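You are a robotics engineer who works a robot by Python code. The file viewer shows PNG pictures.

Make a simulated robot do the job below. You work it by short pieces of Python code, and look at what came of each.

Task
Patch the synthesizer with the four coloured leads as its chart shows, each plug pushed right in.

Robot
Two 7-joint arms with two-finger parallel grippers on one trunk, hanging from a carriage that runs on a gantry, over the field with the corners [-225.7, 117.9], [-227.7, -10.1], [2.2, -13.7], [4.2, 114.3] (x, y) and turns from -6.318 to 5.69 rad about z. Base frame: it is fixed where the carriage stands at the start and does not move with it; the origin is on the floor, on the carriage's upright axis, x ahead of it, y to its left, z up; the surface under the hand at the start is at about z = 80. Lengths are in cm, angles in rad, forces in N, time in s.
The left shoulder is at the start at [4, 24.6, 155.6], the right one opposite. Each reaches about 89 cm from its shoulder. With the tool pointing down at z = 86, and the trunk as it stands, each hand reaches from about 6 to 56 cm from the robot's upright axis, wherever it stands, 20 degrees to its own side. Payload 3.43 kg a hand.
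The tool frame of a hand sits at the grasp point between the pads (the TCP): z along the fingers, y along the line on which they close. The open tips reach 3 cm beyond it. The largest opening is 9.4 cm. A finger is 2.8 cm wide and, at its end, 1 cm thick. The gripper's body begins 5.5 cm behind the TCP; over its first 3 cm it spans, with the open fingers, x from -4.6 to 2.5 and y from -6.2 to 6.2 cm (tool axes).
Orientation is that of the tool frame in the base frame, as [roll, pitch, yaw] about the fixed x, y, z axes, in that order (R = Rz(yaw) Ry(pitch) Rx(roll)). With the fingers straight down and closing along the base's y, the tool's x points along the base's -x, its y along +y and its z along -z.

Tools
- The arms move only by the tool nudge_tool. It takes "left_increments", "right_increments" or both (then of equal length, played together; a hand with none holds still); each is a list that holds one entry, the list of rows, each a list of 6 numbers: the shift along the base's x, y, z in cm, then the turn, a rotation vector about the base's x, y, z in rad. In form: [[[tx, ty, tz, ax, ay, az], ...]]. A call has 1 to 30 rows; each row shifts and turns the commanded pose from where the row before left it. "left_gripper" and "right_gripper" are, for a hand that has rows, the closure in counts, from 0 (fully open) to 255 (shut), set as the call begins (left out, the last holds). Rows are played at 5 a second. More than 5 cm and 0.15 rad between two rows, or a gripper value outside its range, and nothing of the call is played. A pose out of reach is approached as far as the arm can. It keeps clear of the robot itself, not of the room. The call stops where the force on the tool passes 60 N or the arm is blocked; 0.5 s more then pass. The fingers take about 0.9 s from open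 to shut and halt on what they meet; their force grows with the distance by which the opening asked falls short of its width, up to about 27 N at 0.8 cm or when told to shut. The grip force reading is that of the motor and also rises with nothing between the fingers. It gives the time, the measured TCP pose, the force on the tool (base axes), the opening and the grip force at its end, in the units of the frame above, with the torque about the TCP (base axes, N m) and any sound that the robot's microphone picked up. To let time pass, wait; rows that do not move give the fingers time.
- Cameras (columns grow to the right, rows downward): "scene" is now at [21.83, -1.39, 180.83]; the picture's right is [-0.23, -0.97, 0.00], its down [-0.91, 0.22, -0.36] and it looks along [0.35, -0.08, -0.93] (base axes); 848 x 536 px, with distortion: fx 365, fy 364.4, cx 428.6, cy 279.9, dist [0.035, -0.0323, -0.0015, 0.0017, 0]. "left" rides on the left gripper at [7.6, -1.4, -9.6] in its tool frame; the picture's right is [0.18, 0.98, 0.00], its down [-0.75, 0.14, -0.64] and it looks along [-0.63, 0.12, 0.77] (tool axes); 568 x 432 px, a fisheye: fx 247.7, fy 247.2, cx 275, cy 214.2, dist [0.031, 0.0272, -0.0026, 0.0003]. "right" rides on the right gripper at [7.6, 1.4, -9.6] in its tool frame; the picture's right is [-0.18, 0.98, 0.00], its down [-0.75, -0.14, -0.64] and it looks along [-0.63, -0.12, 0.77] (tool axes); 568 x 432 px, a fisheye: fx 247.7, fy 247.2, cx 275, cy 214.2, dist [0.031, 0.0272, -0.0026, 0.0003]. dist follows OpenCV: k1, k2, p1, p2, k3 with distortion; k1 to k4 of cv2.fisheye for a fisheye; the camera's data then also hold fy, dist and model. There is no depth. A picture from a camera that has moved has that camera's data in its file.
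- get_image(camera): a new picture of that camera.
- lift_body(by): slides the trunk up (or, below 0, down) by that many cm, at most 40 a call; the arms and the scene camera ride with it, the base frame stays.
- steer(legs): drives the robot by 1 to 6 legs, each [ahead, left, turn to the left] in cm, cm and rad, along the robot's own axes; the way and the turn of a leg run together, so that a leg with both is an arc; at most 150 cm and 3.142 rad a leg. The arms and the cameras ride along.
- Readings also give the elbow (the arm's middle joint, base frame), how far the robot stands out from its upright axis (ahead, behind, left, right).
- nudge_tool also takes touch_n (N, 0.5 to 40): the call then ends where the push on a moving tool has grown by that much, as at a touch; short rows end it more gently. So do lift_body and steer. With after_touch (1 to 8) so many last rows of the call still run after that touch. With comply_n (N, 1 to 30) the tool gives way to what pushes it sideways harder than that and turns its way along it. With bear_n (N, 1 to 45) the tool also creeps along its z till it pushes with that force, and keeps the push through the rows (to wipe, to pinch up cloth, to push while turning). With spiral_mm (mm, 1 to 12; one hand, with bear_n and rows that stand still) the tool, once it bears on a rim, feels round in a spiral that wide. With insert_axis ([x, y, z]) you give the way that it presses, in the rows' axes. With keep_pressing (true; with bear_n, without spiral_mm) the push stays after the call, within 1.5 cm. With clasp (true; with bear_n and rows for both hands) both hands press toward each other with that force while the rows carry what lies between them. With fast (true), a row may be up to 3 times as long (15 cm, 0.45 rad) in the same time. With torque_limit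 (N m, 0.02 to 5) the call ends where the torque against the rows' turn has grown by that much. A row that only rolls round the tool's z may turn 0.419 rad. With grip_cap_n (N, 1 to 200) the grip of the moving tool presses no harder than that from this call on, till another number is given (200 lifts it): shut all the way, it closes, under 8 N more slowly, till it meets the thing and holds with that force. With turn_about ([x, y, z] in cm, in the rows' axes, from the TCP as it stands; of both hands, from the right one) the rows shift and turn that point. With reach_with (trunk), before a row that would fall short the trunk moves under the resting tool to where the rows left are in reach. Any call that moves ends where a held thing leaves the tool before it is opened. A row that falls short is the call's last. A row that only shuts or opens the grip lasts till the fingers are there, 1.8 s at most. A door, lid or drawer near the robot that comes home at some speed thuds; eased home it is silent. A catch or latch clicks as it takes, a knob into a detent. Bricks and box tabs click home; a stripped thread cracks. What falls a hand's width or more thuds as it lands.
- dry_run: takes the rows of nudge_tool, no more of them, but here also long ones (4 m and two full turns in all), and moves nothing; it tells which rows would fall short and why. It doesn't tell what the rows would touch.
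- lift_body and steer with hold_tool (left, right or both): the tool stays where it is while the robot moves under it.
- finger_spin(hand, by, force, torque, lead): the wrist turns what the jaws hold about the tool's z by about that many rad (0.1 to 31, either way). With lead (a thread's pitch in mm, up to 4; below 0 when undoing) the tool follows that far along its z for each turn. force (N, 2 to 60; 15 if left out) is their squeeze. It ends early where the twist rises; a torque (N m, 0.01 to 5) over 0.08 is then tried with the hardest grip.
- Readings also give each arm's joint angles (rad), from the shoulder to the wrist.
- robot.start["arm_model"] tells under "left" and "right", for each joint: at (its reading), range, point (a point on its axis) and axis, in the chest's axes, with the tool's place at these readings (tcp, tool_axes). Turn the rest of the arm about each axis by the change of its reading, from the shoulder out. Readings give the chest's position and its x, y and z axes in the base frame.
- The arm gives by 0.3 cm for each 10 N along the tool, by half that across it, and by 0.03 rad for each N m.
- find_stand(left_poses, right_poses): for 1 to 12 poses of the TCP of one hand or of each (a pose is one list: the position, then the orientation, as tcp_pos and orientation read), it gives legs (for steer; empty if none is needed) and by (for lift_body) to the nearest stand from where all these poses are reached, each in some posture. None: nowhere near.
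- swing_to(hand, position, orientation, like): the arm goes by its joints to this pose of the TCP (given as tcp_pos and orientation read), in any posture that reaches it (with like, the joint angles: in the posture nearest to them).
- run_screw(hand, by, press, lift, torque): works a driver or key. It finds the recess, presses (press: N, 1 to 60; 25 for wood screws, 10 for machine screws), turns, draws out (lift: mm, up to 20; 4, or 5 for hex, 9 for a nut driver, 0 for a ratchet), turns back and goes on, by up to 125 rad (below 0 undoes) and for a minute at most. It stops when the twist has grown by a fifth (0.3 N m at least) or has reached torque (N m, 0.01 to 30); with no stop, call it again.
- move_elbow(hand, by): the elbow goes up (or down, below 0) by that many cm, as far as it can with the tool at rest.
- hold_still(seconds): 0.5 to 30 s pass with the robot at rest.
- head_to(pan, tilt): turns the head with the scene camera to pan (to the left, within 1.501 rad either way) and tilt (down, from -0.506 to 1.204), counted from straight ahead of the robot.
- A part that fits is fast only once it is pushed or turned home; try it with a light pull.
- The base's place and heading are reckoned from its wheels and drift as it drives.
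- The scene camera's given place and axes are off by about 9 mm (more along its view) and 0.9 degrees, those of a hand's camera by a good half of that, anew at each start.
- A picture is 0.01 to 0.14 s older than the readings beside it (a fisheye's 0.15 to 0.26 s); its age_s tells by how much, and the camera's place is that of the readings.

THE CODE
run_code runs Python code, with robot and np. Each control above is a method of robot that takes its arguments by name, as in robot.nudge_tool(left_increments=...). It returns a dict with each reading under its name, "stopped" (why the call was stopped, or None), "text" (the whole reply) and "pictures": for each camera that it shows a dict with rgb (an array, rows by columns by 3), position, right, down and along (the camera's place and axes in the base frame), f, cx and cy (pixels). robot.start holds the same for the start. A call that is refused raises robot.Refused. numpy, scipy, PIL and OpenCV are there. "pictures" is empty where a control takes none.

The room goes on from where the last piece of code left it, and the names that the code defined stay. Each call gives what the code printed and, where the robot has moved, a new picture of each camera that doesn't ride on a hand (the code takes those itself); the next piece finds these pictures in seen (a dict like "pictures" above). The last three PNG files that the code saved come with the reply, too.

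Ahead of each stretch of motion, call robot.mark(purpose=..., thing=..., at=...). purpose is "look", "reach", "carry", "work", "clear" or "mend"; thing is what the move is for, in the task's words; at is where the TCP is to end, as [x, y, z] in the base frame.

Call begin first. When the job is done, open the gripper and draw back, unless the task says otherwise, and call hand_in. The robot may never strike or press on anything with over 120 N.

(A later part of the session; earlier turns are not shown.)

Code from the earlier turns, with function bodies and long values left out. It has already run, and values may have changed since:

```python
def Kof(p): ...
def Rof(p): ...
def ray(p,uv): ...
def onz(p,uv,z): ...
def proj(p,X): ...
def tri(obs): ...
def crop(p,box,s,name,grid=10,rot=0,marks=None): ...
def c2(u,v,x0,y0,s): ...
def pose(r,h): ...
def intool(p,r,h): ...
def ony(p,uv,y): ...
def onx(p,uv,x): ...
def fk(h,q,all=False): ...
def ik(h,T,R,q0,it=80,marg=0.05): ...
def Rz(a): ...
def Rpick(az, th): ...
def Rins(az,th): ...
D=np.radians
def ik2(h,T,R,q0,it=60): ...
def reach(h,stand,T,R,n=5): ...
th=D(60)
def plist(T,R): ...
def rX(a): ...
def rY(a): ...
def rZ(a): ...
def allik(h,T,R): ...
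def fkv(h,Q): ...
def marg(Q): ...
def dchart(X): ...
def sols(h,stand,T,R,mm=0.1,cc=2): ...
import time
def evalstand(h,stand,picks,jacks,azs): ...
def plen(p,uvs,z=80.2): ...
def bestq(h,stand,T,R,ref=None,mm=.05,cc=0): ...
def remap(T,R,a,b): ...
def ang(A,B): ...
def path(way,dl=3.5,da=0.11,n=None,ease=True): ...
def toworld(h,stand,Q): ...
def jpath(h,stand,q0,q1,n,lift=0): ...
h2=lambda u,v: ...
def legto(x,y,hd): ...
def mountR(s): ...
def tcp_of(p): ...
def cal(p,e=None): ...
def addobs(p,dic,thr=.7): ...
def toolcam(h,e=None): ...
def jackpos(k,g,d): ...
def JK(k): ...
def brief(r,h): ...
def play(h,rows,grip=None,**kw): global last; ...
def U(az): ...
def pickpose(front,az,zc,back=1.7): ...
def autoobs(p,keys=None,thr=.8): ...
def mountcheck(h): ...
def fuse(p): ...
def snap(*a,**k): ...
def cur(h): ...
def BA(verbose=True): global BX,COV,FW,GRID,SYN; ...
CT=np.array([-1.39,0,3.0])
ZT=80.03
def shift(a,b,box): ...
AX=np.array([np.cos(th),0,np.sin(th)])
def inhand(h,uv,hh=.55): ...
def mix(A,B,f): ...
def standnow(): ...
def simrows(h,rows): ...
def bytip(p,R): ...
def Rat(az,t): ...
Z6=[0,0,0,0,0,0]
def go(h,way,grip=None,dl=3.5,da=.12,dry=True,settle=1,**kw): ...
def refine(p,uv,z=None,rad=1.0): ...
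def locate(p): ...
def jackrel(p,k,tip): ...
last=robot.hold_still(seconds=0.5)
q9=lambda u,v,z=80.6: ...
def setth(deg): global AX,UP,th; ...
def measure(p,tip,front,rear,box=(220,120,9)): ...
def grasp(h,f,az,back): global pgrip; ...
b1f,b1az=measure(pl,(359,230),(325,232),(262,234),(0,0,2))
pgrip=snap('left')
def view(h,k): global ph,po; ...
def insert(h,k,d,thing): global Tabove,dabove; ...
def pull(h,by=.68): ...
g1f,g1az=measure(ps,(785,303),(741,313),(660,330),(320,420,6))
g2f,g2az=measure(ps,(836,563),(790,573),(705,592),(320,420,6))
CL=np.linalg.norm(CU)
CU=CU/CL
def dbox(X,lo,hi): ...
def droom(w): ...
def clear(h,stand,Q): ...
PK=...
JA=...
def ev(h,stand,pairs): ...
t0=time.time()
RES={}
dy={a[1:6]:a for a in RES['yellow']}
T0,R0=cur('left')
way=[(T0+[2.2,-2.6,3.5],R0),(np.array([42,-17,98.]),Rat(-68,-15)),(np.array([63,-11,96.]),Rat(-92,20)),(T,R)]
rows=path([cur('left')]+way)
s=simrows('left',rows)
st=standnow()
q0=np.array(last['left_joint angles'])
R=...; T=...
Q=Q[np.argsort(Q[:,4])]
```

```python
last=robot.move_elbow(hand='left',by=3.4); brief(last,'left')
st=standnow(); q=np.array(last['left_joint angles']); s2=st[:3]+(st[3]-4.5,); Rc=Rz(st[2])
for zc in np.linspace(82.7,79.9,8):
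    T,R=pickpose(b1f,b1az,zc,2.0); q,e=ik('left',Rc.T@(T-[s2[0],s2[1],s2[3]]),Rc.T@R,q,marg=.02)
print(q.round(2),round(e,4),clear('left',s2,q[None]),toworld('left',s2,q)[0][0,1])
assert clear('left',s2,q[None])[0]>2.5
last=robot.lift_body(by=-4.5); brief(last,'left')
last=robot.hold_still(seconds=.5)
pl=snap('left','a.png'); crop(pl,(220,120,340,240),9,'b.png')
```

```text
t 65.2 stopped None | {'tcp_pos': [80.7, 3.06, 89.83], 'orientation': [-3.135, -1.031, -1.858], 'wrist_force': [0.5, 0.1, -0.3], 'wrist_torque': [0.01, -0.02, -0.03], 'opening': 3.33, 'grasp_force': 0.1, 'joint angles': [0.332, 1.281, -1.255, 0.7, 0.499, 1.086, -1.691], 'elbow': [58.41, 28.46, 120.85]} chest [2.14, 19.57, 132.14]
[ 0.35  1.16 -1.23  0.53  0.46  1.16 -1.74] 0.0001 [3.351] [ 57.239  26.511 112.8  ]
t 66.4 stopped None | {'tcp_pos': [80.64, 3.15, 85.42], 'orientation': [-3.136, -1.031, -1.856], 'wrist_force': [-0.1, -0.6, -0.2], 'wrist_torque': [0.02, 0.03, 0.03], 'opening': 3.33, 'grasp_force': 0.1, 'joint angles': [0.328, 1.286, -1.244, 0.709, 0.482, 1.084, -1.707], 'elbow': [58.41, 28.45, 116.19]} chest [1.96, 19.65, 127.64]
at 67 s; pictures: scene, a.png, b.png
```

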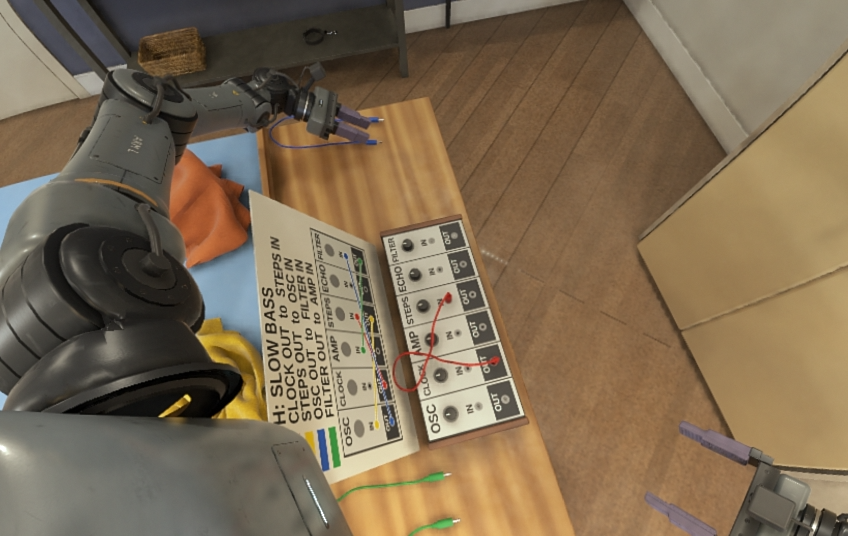

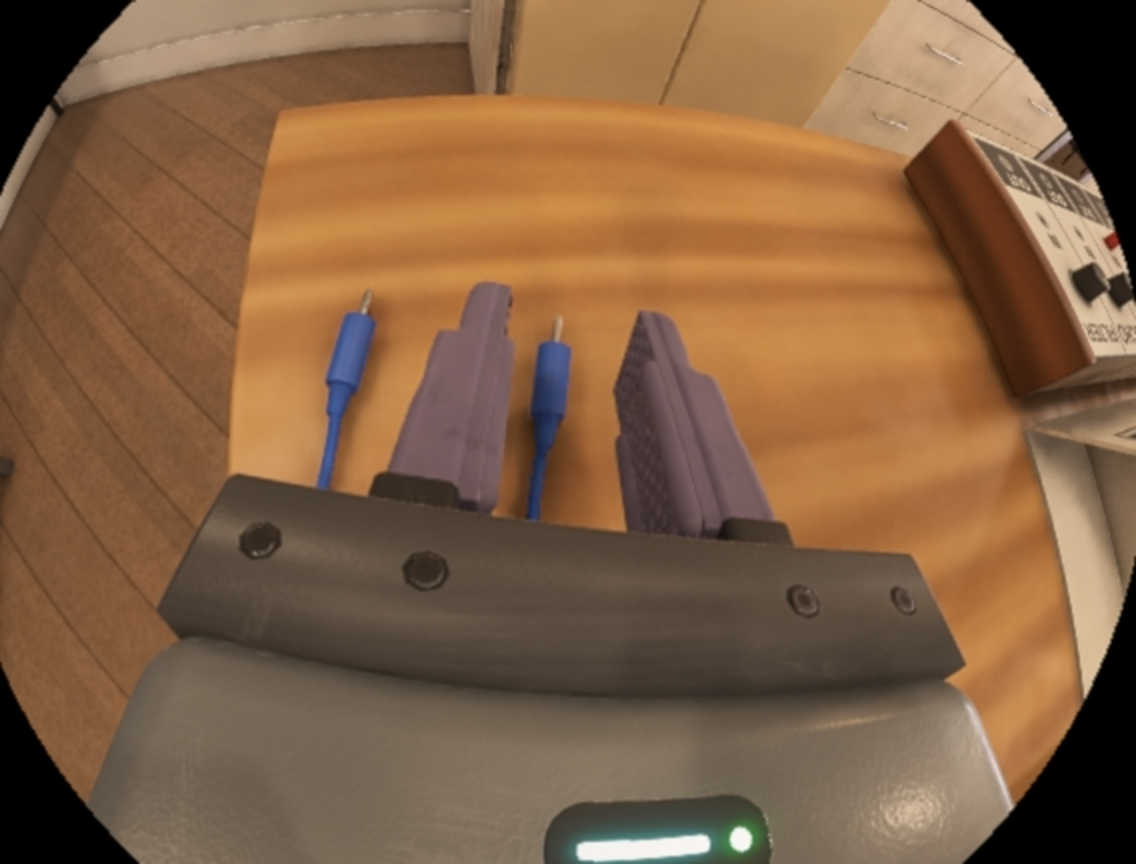

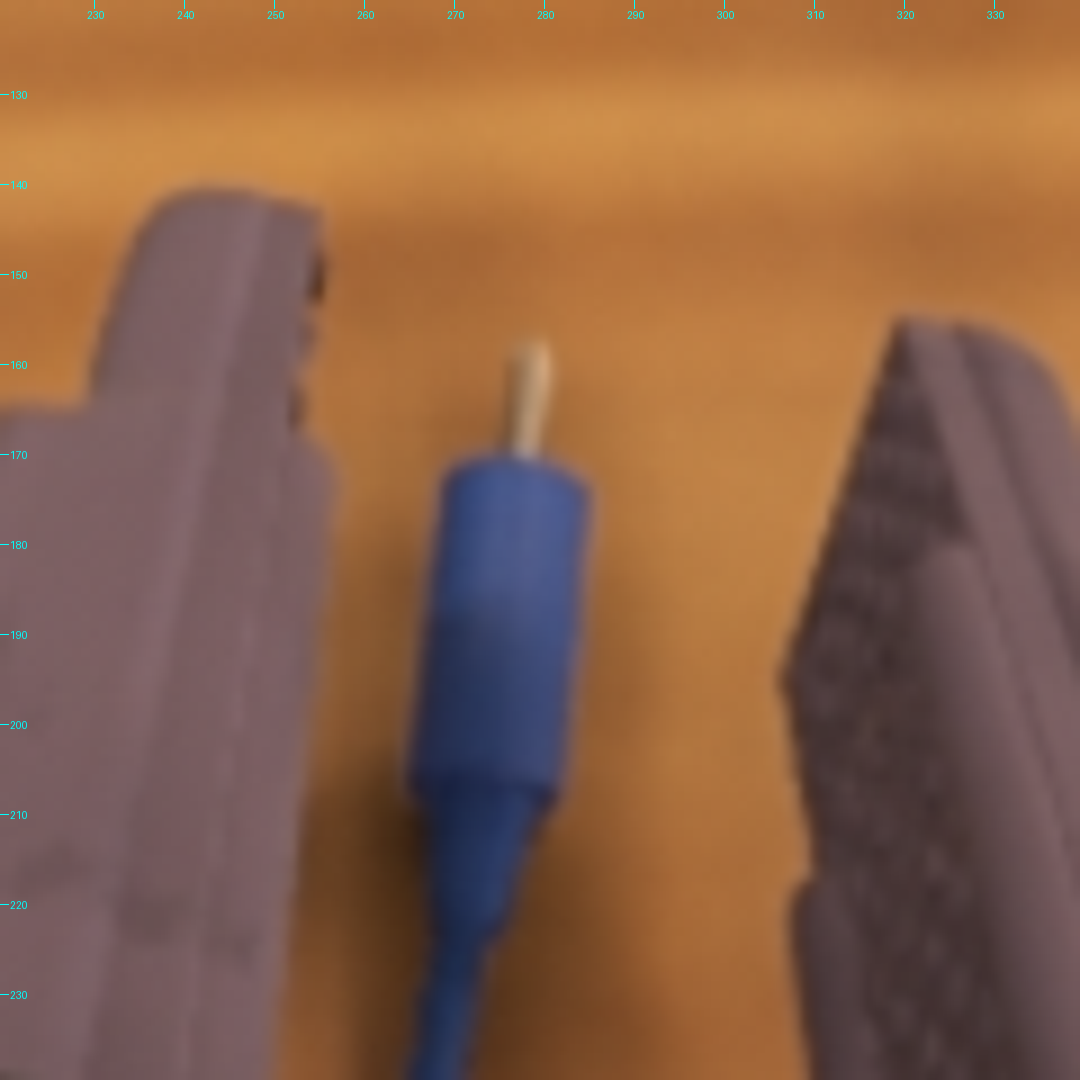

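```python
f,az=measure(pl,(536,337),(517,484),(483,793))
T,R=pickpose(f,az,ZT-.3,2.08); print(robot.dry_run(left_increments=[path([cur('left'),(T,R)],n=5,ease=False).tolist()])['text'])
grasp('left',f,az,2.08)
crop(pgrip,(220,110,340,230),9,'b.png')
print('table edge',onz(cal(pl),h2(235,350),80),onz(cal(pl),h2(280,112),80))
```

```text
front [79.596 -0.791 80.61 ] az -106.4 barrel 2.62 pin 1.39
every row is in reach
t 69.5 stopped stopped in row 11 (left hand): the force on the tool changed by as much as was asked; the commanded pose now lies on the row's line, as far along as the tool got | {'tcp_pos': [80.68, 2.87, 82.7], 'orientation': [3.129, -1.031, -1.844], 'wrist_force': [0.0, 0.6, -0.5], 'wrist_torque': [-0.02, 0.0, -0.02], 'opening': 3.33, 'grasp_force': 0.0, 'joint angles': [0.349, 1.171, -1.225, 0.546, 0.442, 1.157, -1.747], 'elbow': [57.36, 26.56, 113.06]} chest [1.96, 19.67, 127.63]
   >> stopped in row 11 (left hand): the force on the tool changed by as much as was asked; the commanded pose now lies on the row's line, as far along as the tool got
corner [80.227  1.08  80.06 ]
t 70.3 stopped None | {'tcp_pos': [80.61, 3.0, 82.79], 'orientation': [3.129, -1.031, -1.842], 'wrist_force': [0.3, 0.2, -0.2], 'mean force': [-0.05, 0.08, 0.23], 'wrist_torque': [0.0, 0.0, -0.01], 'opening': 1.07, 'grasp_force': 27.0, 'joint angles': [0.342, 1.175, -1.223, 0.552, 0.445, 1.155, -1.744], 'elbow': [57.3, 26.7, 113.05]} chest [1.96, 19.67, 127.64]
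corner [80.153  1.103 80.066] tilt 59.09224401517708
table edge [91.387 -2.558 80.   ] [ 91.103 -16.825  80.   ]
at 70 s; pictures: scene, b.png
```

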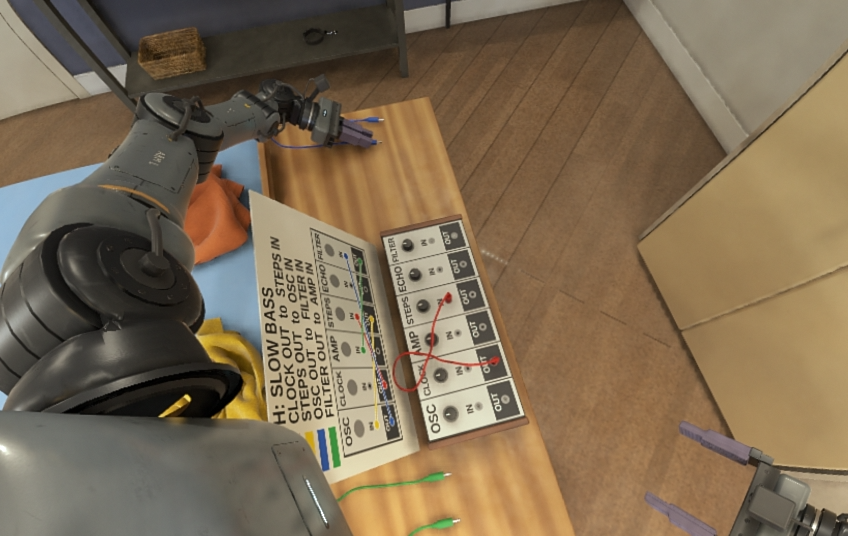

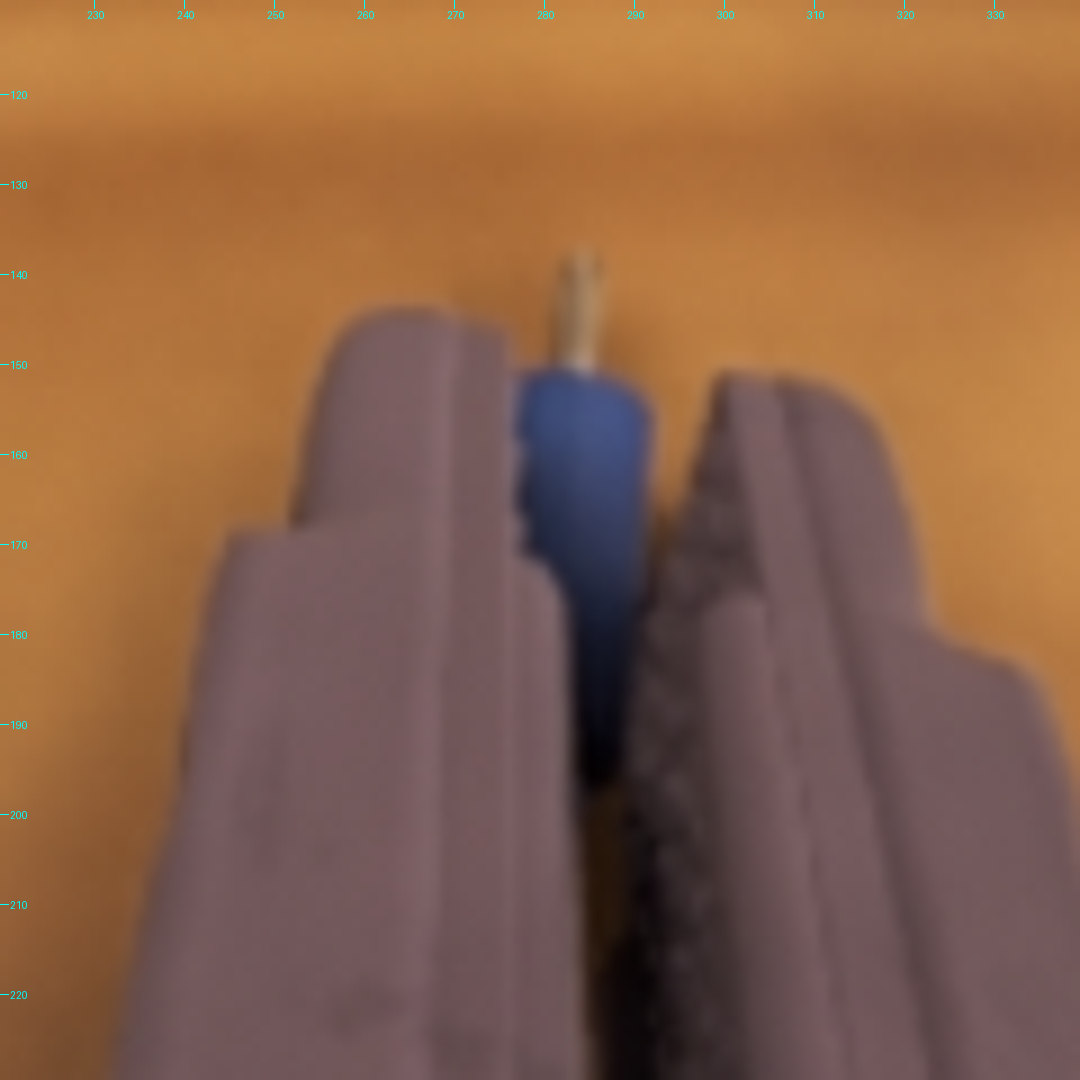

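```python
tipT=inhand('left',c2(586,246,220,110,9),.53); print(tipT,(tipT-CT)@AX)
T0,R0=cur('left'); tip0=T0+R0@tipT; J=JK('FILTER_IN'); RI=Rins(D(-30),th)
way=[bytip(tip0+[-3,-1,2.5],Rat(-106,52)),bytip([62,-9,86.5],Rat(-92,10)),bytip([52,-8,90],Rat(-55,-24)),bytip(J+[0,0,3.5],RI),bytip(J+[0,0,1.0],RI)]
def check(h,way,cmin=2.5,show=4):
    rows=path([cur(h)]+way); s=simrows(h,rows); print(len(rows)); print(s[::show].round(2),s[-1].round(2),sep='\n'); assert s[:,8].min()>cmin and s[:,7].max()<.01,(s[:,8].min(),s[:,7].max()); return s
s=check('left',way); assert s[-1,0]>0
robot.mark(purpose='carry',thing='blue lead, first plug to FILTER IN',at=way[-1][0].tolist())
go('left',way,settle=3); view('left','FILTER_IN')
```

```text
[0.895 0.01  5.773] 3.5536234611795723
25
[[  0.38   1.28  -1.33   0.73   0.46   1.04  -1.72   0.     6.8   58.28  28.17 116.13]
 [  0.87   1.61  -1.49   1.51  -0.38   0.42  -2.02   0.    11.81  59.34  32.74 126.78]
 [  1.03   1.46  -1.31   1.71  -1.04  -0.04  -1.73   0.    12.3   60.23  27.82 124.8 ]
 [  1.34   1.22  -1.49   1.65  -1.45  -0.04  -1.28   0.    12.47  60.25  19.56 124.5 ]
 [  1.76   0.98  -2.07   1.53  -1.45   0.33  -0.91   0.    16.45  58.42  11.72 130.14]
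 [  1.76   0.94  -2.13   1.52  -1.43   0.55  -0.58   0.    16.59  57.96  10.56 130.24]
 [  1.66   1.    -2.09   1.53  -1.31   0.57  -0.37   0.    15.26  58.74  12.35 127.83]]
[  1.66   1.    -2.09   1.53  -1.31   0.57  -0.37   0.    15.26  58.74  12.35 127.83]
t 75.6 stopped None | {'tcp_pos': [49.38, -7.18, 91.92], 'orientation': [3.139, 0.546, -0.528], 'wrist_force': [0.0, -0.2, -0.2], 'mean force': [-0.17, 0.06, -0.61], 'wrist_torque': [-0.03, 0.01, 0.01], 'opening': 1.08, 'grasp_force': 26.5, 'joint angles': [1.716, 0.979, -2.196, 1.543, -1.244, 0.616, -0.344], 'elbow': [58.74, 11.72, 128.9]} chest [2.12, 19.68, 127.7]
by readings [-0.137 -0.049 -1.024]
at 76 s; pictures: scene, a.png, b.png, c.png
```

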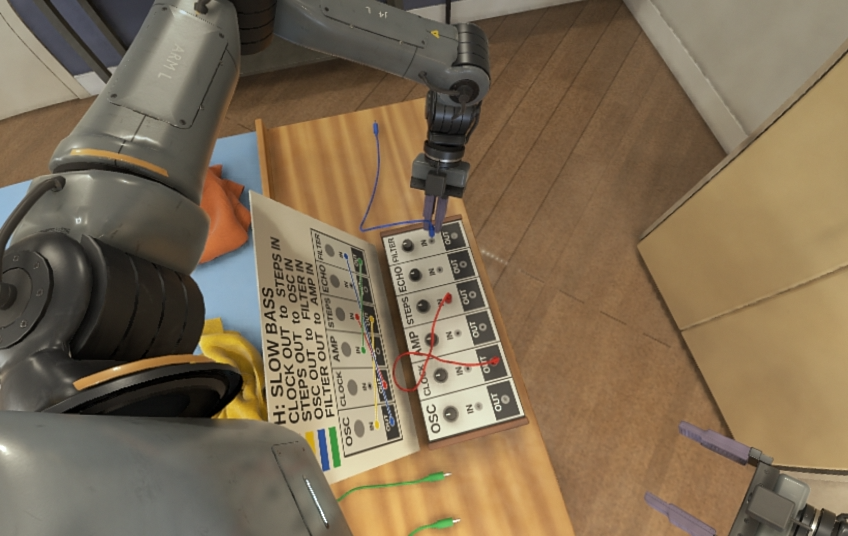

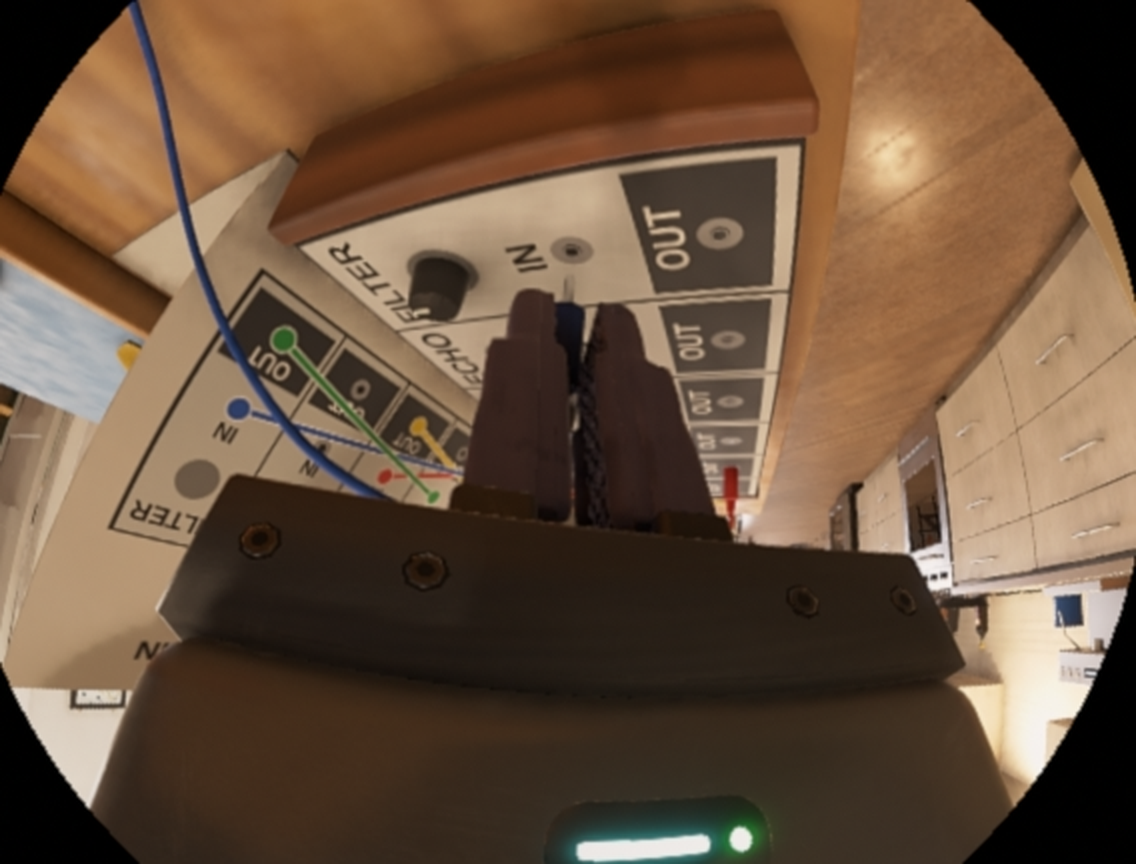

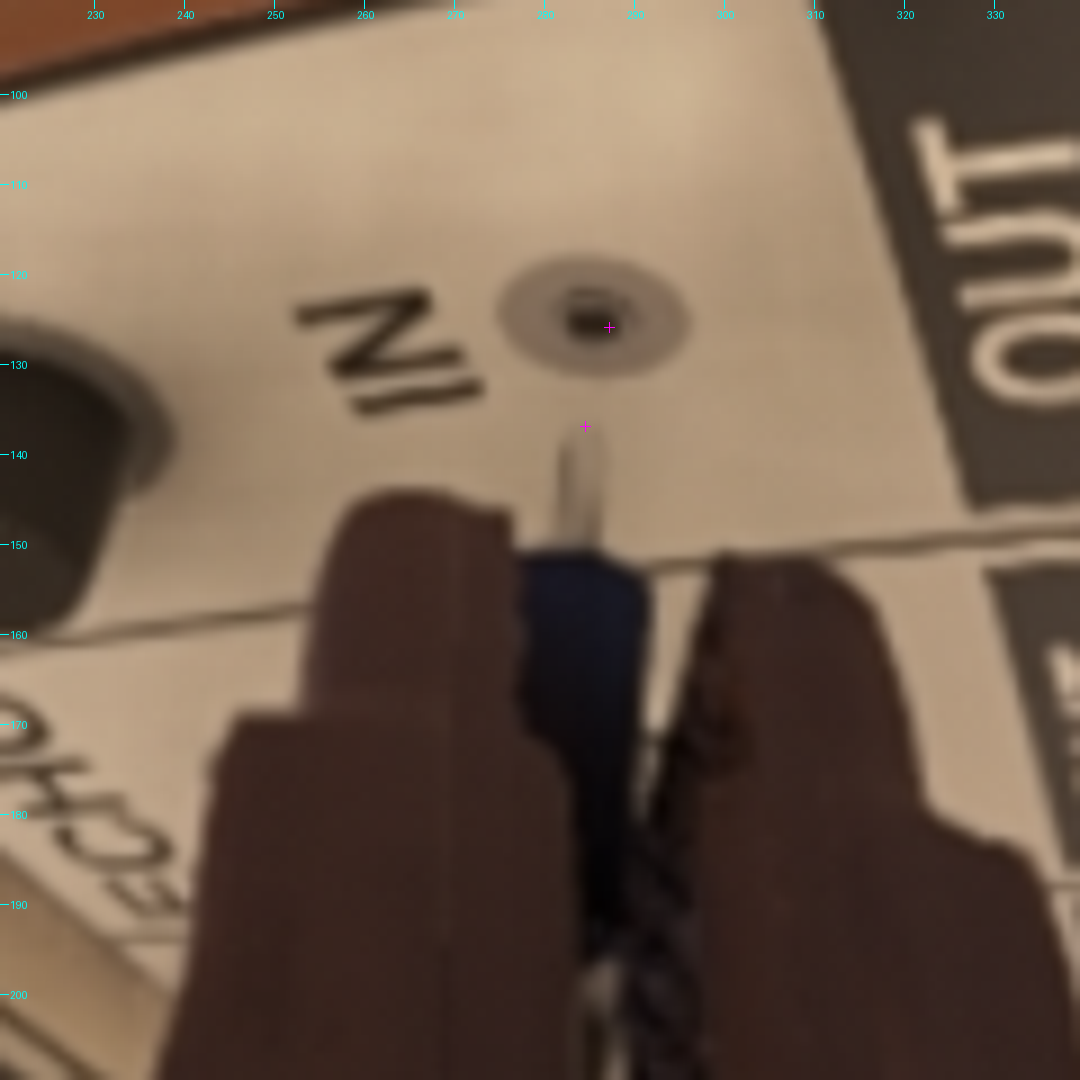

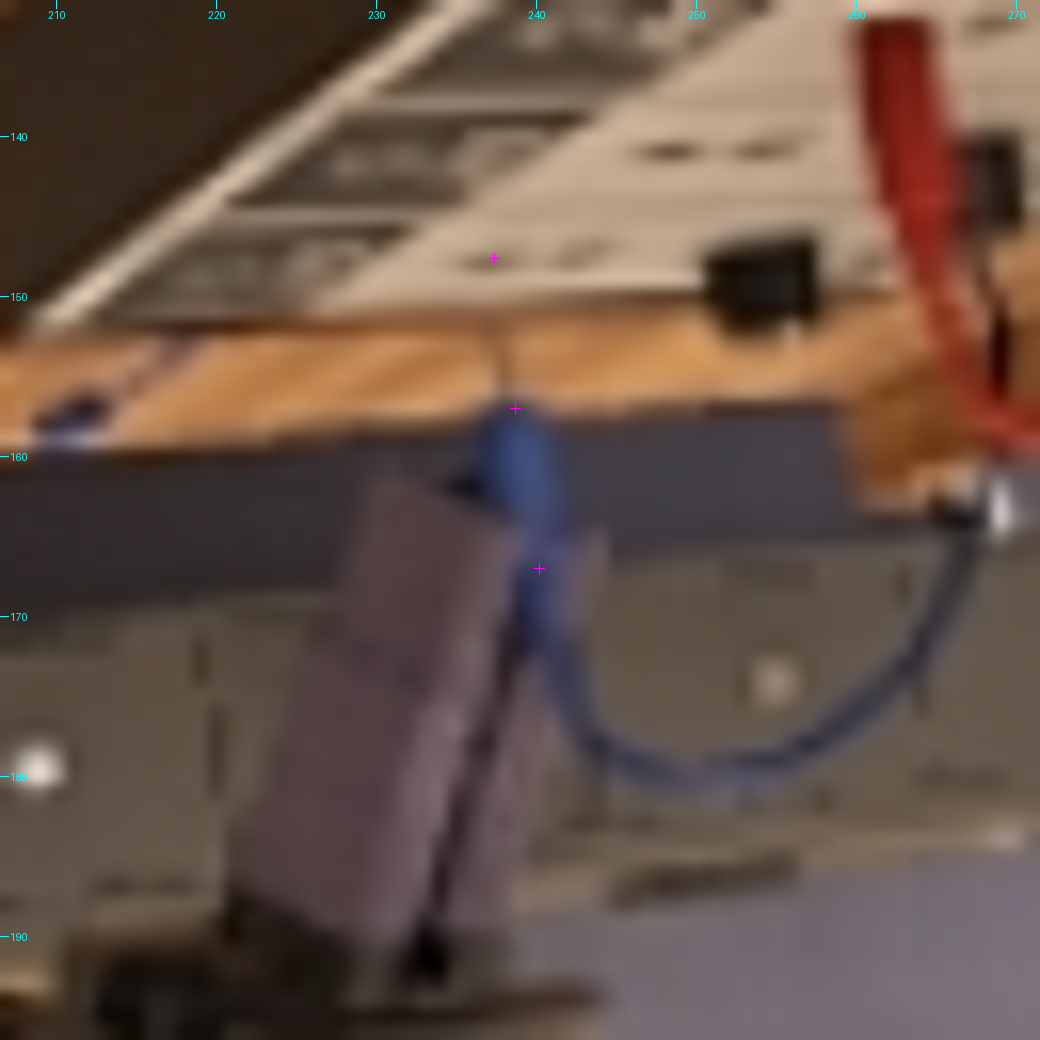

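```python
autoobs(ph,['FILTER_IN','FILTER_OUT','ECHO_OUT','STEPS_OUT','AMP_OUT'])
d=jackrel(ph,'FILTER_IN',tipT); print(d)
r=insert('left','FILTER_IN',d,'blue plug into FILTER IN')
if 'snap' in r['text'] and not r['stopped']: pull('left',.1+.036*r['left_mean force'][2])
view('left','FILTER_IN'); ps=snap('scene'); crop(ps,(335,105,435,240),8,'a.png')
```

```text
35 FILTER_IN [285.4 125.3] [-1.8 -0.6] 0.96  | 35 FILTER_OUT [359.7 116.5] [-1.2 -1.2] 0.98  | 35 ECHO_OUT [363.6 169.6] [-0.9 -0.6] 0.97  | 35 STEPS_OUT [364.8 200.4] [-0.6 -0.3] 0.96  | 35 AMP_OUT [365.1 220.1] [-0.6 -0.1] 0.97  | 
locate [ 0.142  0.062  0.035 -0.     0.     0.001] rms 0.08 5
[ 0.007  0.019 -0.989]
t 79.2 stopped None | {'tcp_pos': [49.31, -7.33, 89.45], 'orientation': [3.139, 0.558, -0.529], 'wrist_force': [-2.5, 1.8, 14.3], 'mean force': [-2.3, 2.15, 14.18], 'wrist_torque': [0.23, 0.34, -0.02], 'opening': 1.08, 'grasp_force': 27.3, 'joint angles': [1.651, 0.951, -2.197, 1.492, -1.201, 0.62, -0.36], 'elbow': [58.18, 10.89, 127.61]} chest [2.16, 19.67, 127.71]
   >> heard: snap
depth [0.037 0.118 1.578]
t 80.3 stopped None | {'tcp_pos': [49.26, -7.3, 89.48], 'orientation': [3.138, 0.548, -0.526], 'wrist_force': [-1.0, 0.5, 0.0], 'mean force': [-0.32, 0.4, 0.42], 'wrist_torque': [-0.01, 0.02, 0.02], 'opening': 1.08, 'grasp_force': 26.9, 'joint angles': [1.656, 0.958, -2.194, 1.504, -1.199, 0.604, -0.351], 'elbow': [58.29, 10.9, 127.79]} chest [2.12, 19.68, 127.7]
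moved [-0.076 -0.036  0.131]
by readings [-0.029  0.084  1.411]
at 80 s; pictures: scene, b.png, c.png, a.png
```

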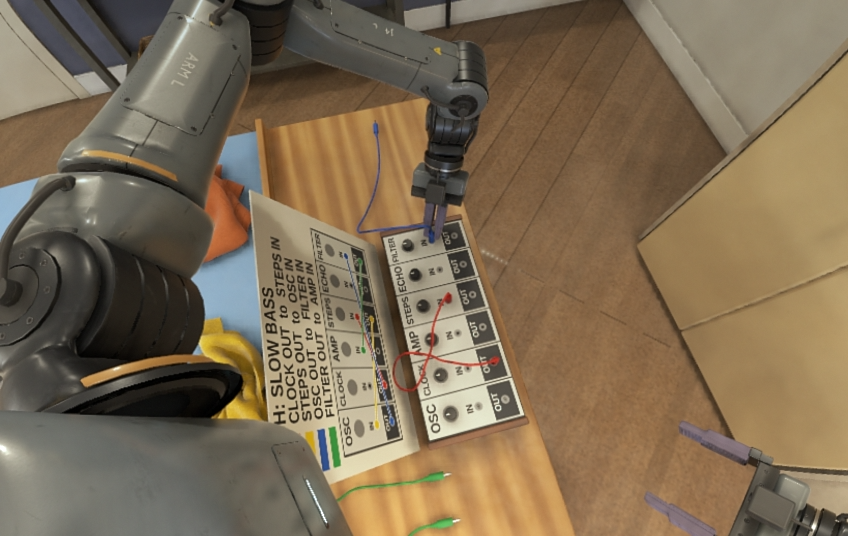

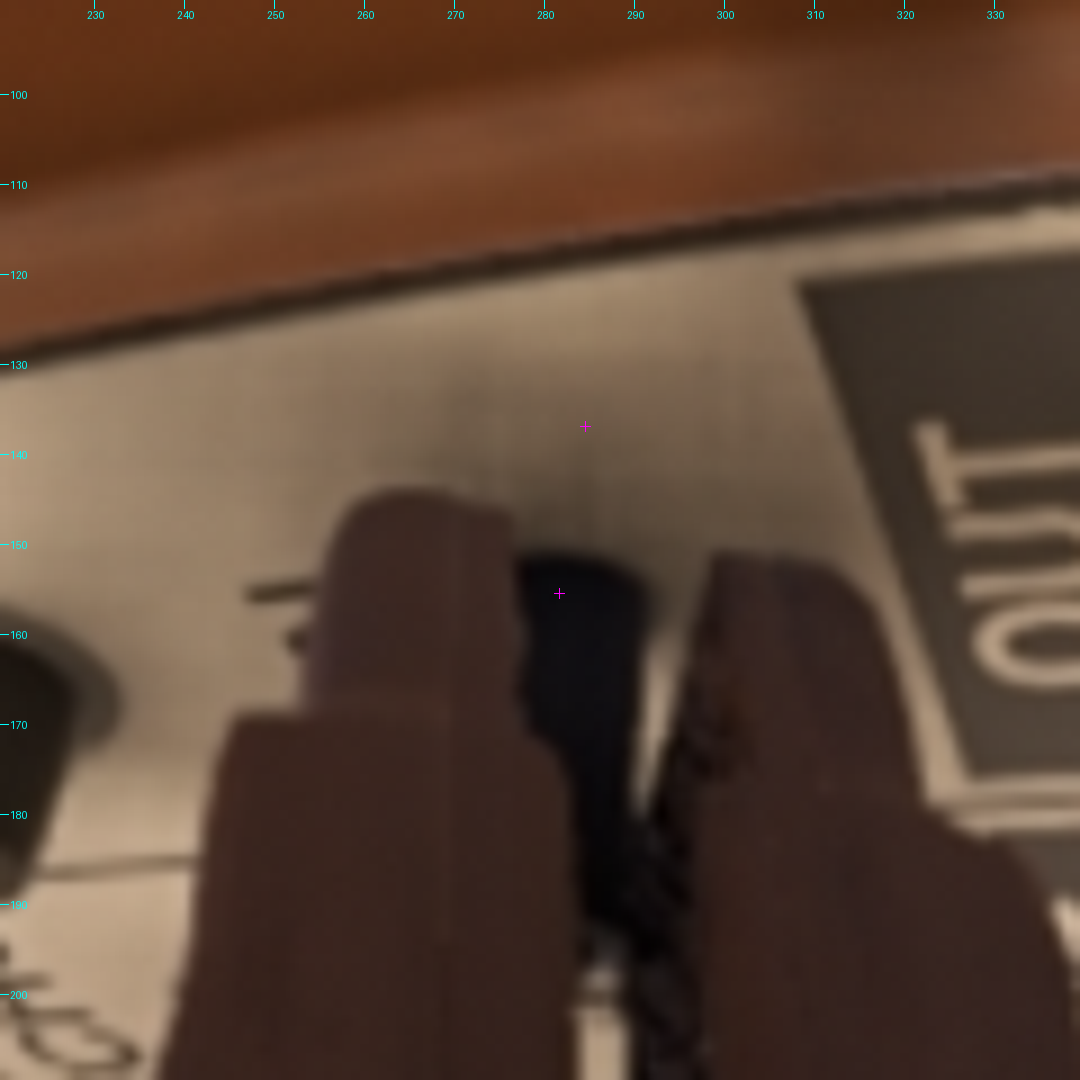

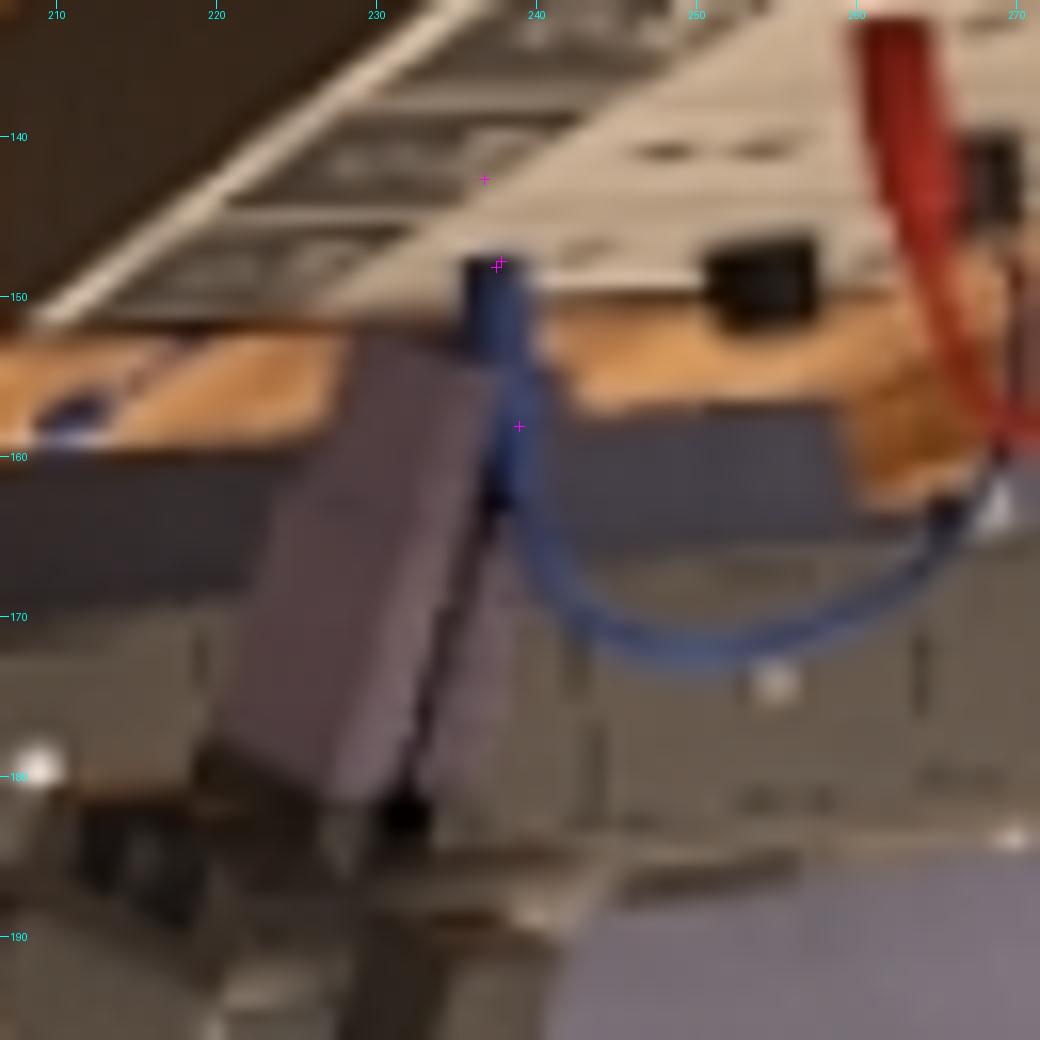

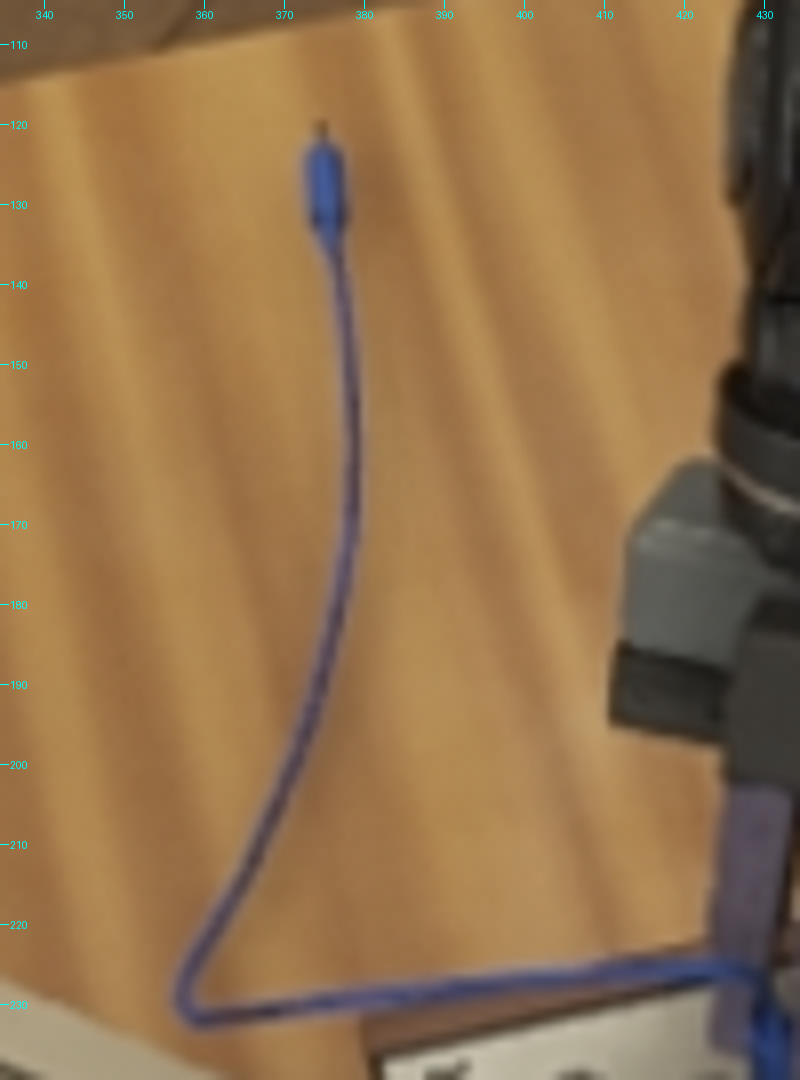

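```python
Tin=cur('left')[0]; play('left',[[0,0,.15,0,0,0],Z6,Z6,Z6]); print(cur('left')[0]-Tin)
f,az=measure(ps,(321,118),(322,146),(328,222),(335,105,8))
setth(59); T0,R0=cur('left'); T,R=pickpose(f,az,82.8,2.05)
way=[(T0+[2.5,-1.5,3.5],R0),(np.array([66,-8,94.]),Rat(-18,12)),(T+[-2,0,3.5],Rat(np.degrees(az),50)),(T,R)]
s=check('left',way,cmin=0,show=3)
```

```text
t 81.2 stopped None | {'tcp_pos': [49.31, -7.23, 89.39], 'orientation': [3.14, 0.539, -0.526], 'wrist_force': [0.0, -0.9, -6.1], 'mean force': [0.48, -0.89, -6.62], 'wrist_torque': [-0.12, -0.18, 0.02], 'opening': 1.08, 'grasp_force': 27.0, 'joint angles': [1.658, 0.963, -2.19, 1.513, -1.197, 0.595, -0.346], 'elbow': [58.38, 11.28, 127.84]} chest [2.1, 19.68, 127.69]
[-0.034  0.088 -0.051]
front [85.57  -1.679 80.61 ] az -9.0 barrel 3.04 pin 1.13
19
[[  1.69   0.96  -2.2    1.49  -1.23   0.62  -0.37   0.    15.65  58.4   11.09 128.37]
 [  1.8    1.02  -2.21   1.5   -1.27   0.49  -0.36   0.    16.46  59.04  13.18 130.32]
 [  1.87   1.13  -2.23   1.6   -1.22   0.18  -0.26   0.    16.57  60.01  17.13 130.83]
 [  1.91   1.23  -2.26   1.67  -1.15  -0.14  -0.21   0.    16.38  60.5   20.28 130.42]
 [  1.91   1.33  -2.33   1.7   -1.03  -0.48  -0.24   0.    15.22  60.74  23.79 129.01]
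 [  1.8    1.38  -2.43   1.66  -0.7   -0.79  -0.33   0.    11.62  60.71  25.47 127.32]
 [  1.59   1.21  -2.52   1.5   -0.41  -0.95  -0.27   0.     9.78  60.52  20.15 125.39]]
[  1.59   1.21  -2.52   1.5   -0.41  -0.95  -0.27   0.     9.78  60.52  20.15 125.39]
at 81 s; pictures: scene
```

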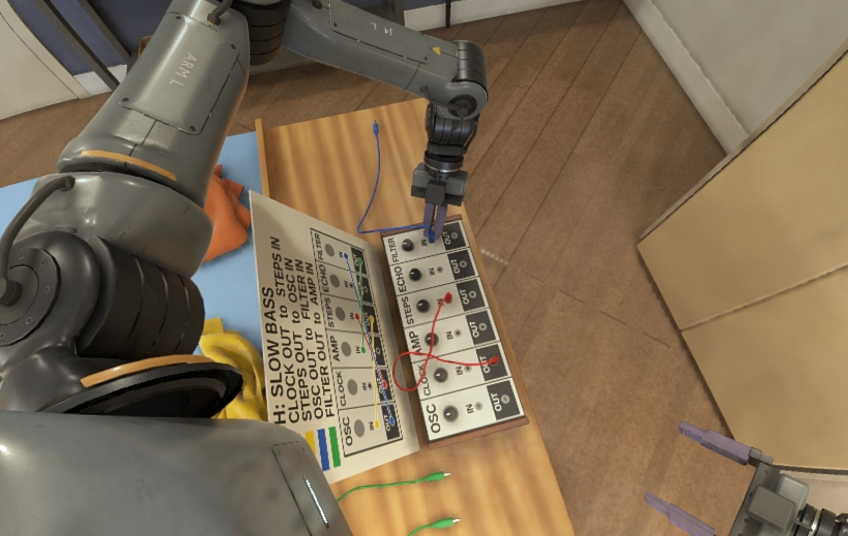

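```python
robot.mark(purpose='clear',thing='blue plug in FILTER IN',at=way[0][0].tolist())
play('left',[[0,0,-.14,0,0,0],Z6,Z6],grip=165)
robot.mark(purpose='reach',thing='blue lead, second plug',at=(T-[0,0,2.8]).tolist())
go('left',way,settle=3)
pl=snap('left','a.png'); crop(pl,(220,120,340,240),9,'b.png')
```

```text
t 81.9 stopped None | {'tcp_pos': [49.31, -7.37, 89.51], 'orientation': [3.132, 0.544, -0.529], 'wrist_force': [0.4, 0.7, 1.0], 'mean force': [0.46, 0.22, -0.14], 'wrist_torque': [0.0, 0.01, 0.0], 'opening': 3.37, 'grasp_force': 0.1, 'joint angles': [1.658, 0.965, -2.19, 1.513, -1.199, 0.597, -0.347], 'elbow': [58.38, 11.28, 127.84]} chest [2.12, 19.67, 127.71]
t 86.0 stopped None | {'tcp_pos': [81.59, -1.11, 85.43], 'orientation': [3.141, -1.03, -0.158], 'wrist_force': [-1.5, -0.5, 0.0], 'mean force': [0.09, -0.16, -0.2], 'wrist_torque': [0.01, -0.02, 0.0], 'opening': 3.37, 'grasp_force': 0.0, 'joint angles': [1.358, 1.304, -2.19, 1.508, -0.342, -0.986, -0.475], 'elbow': [60.44, 23.16, 123.31]} chest [2.05, 19.67, 127.58]
at 86 s; pictures: scene, a.png, b.png
```

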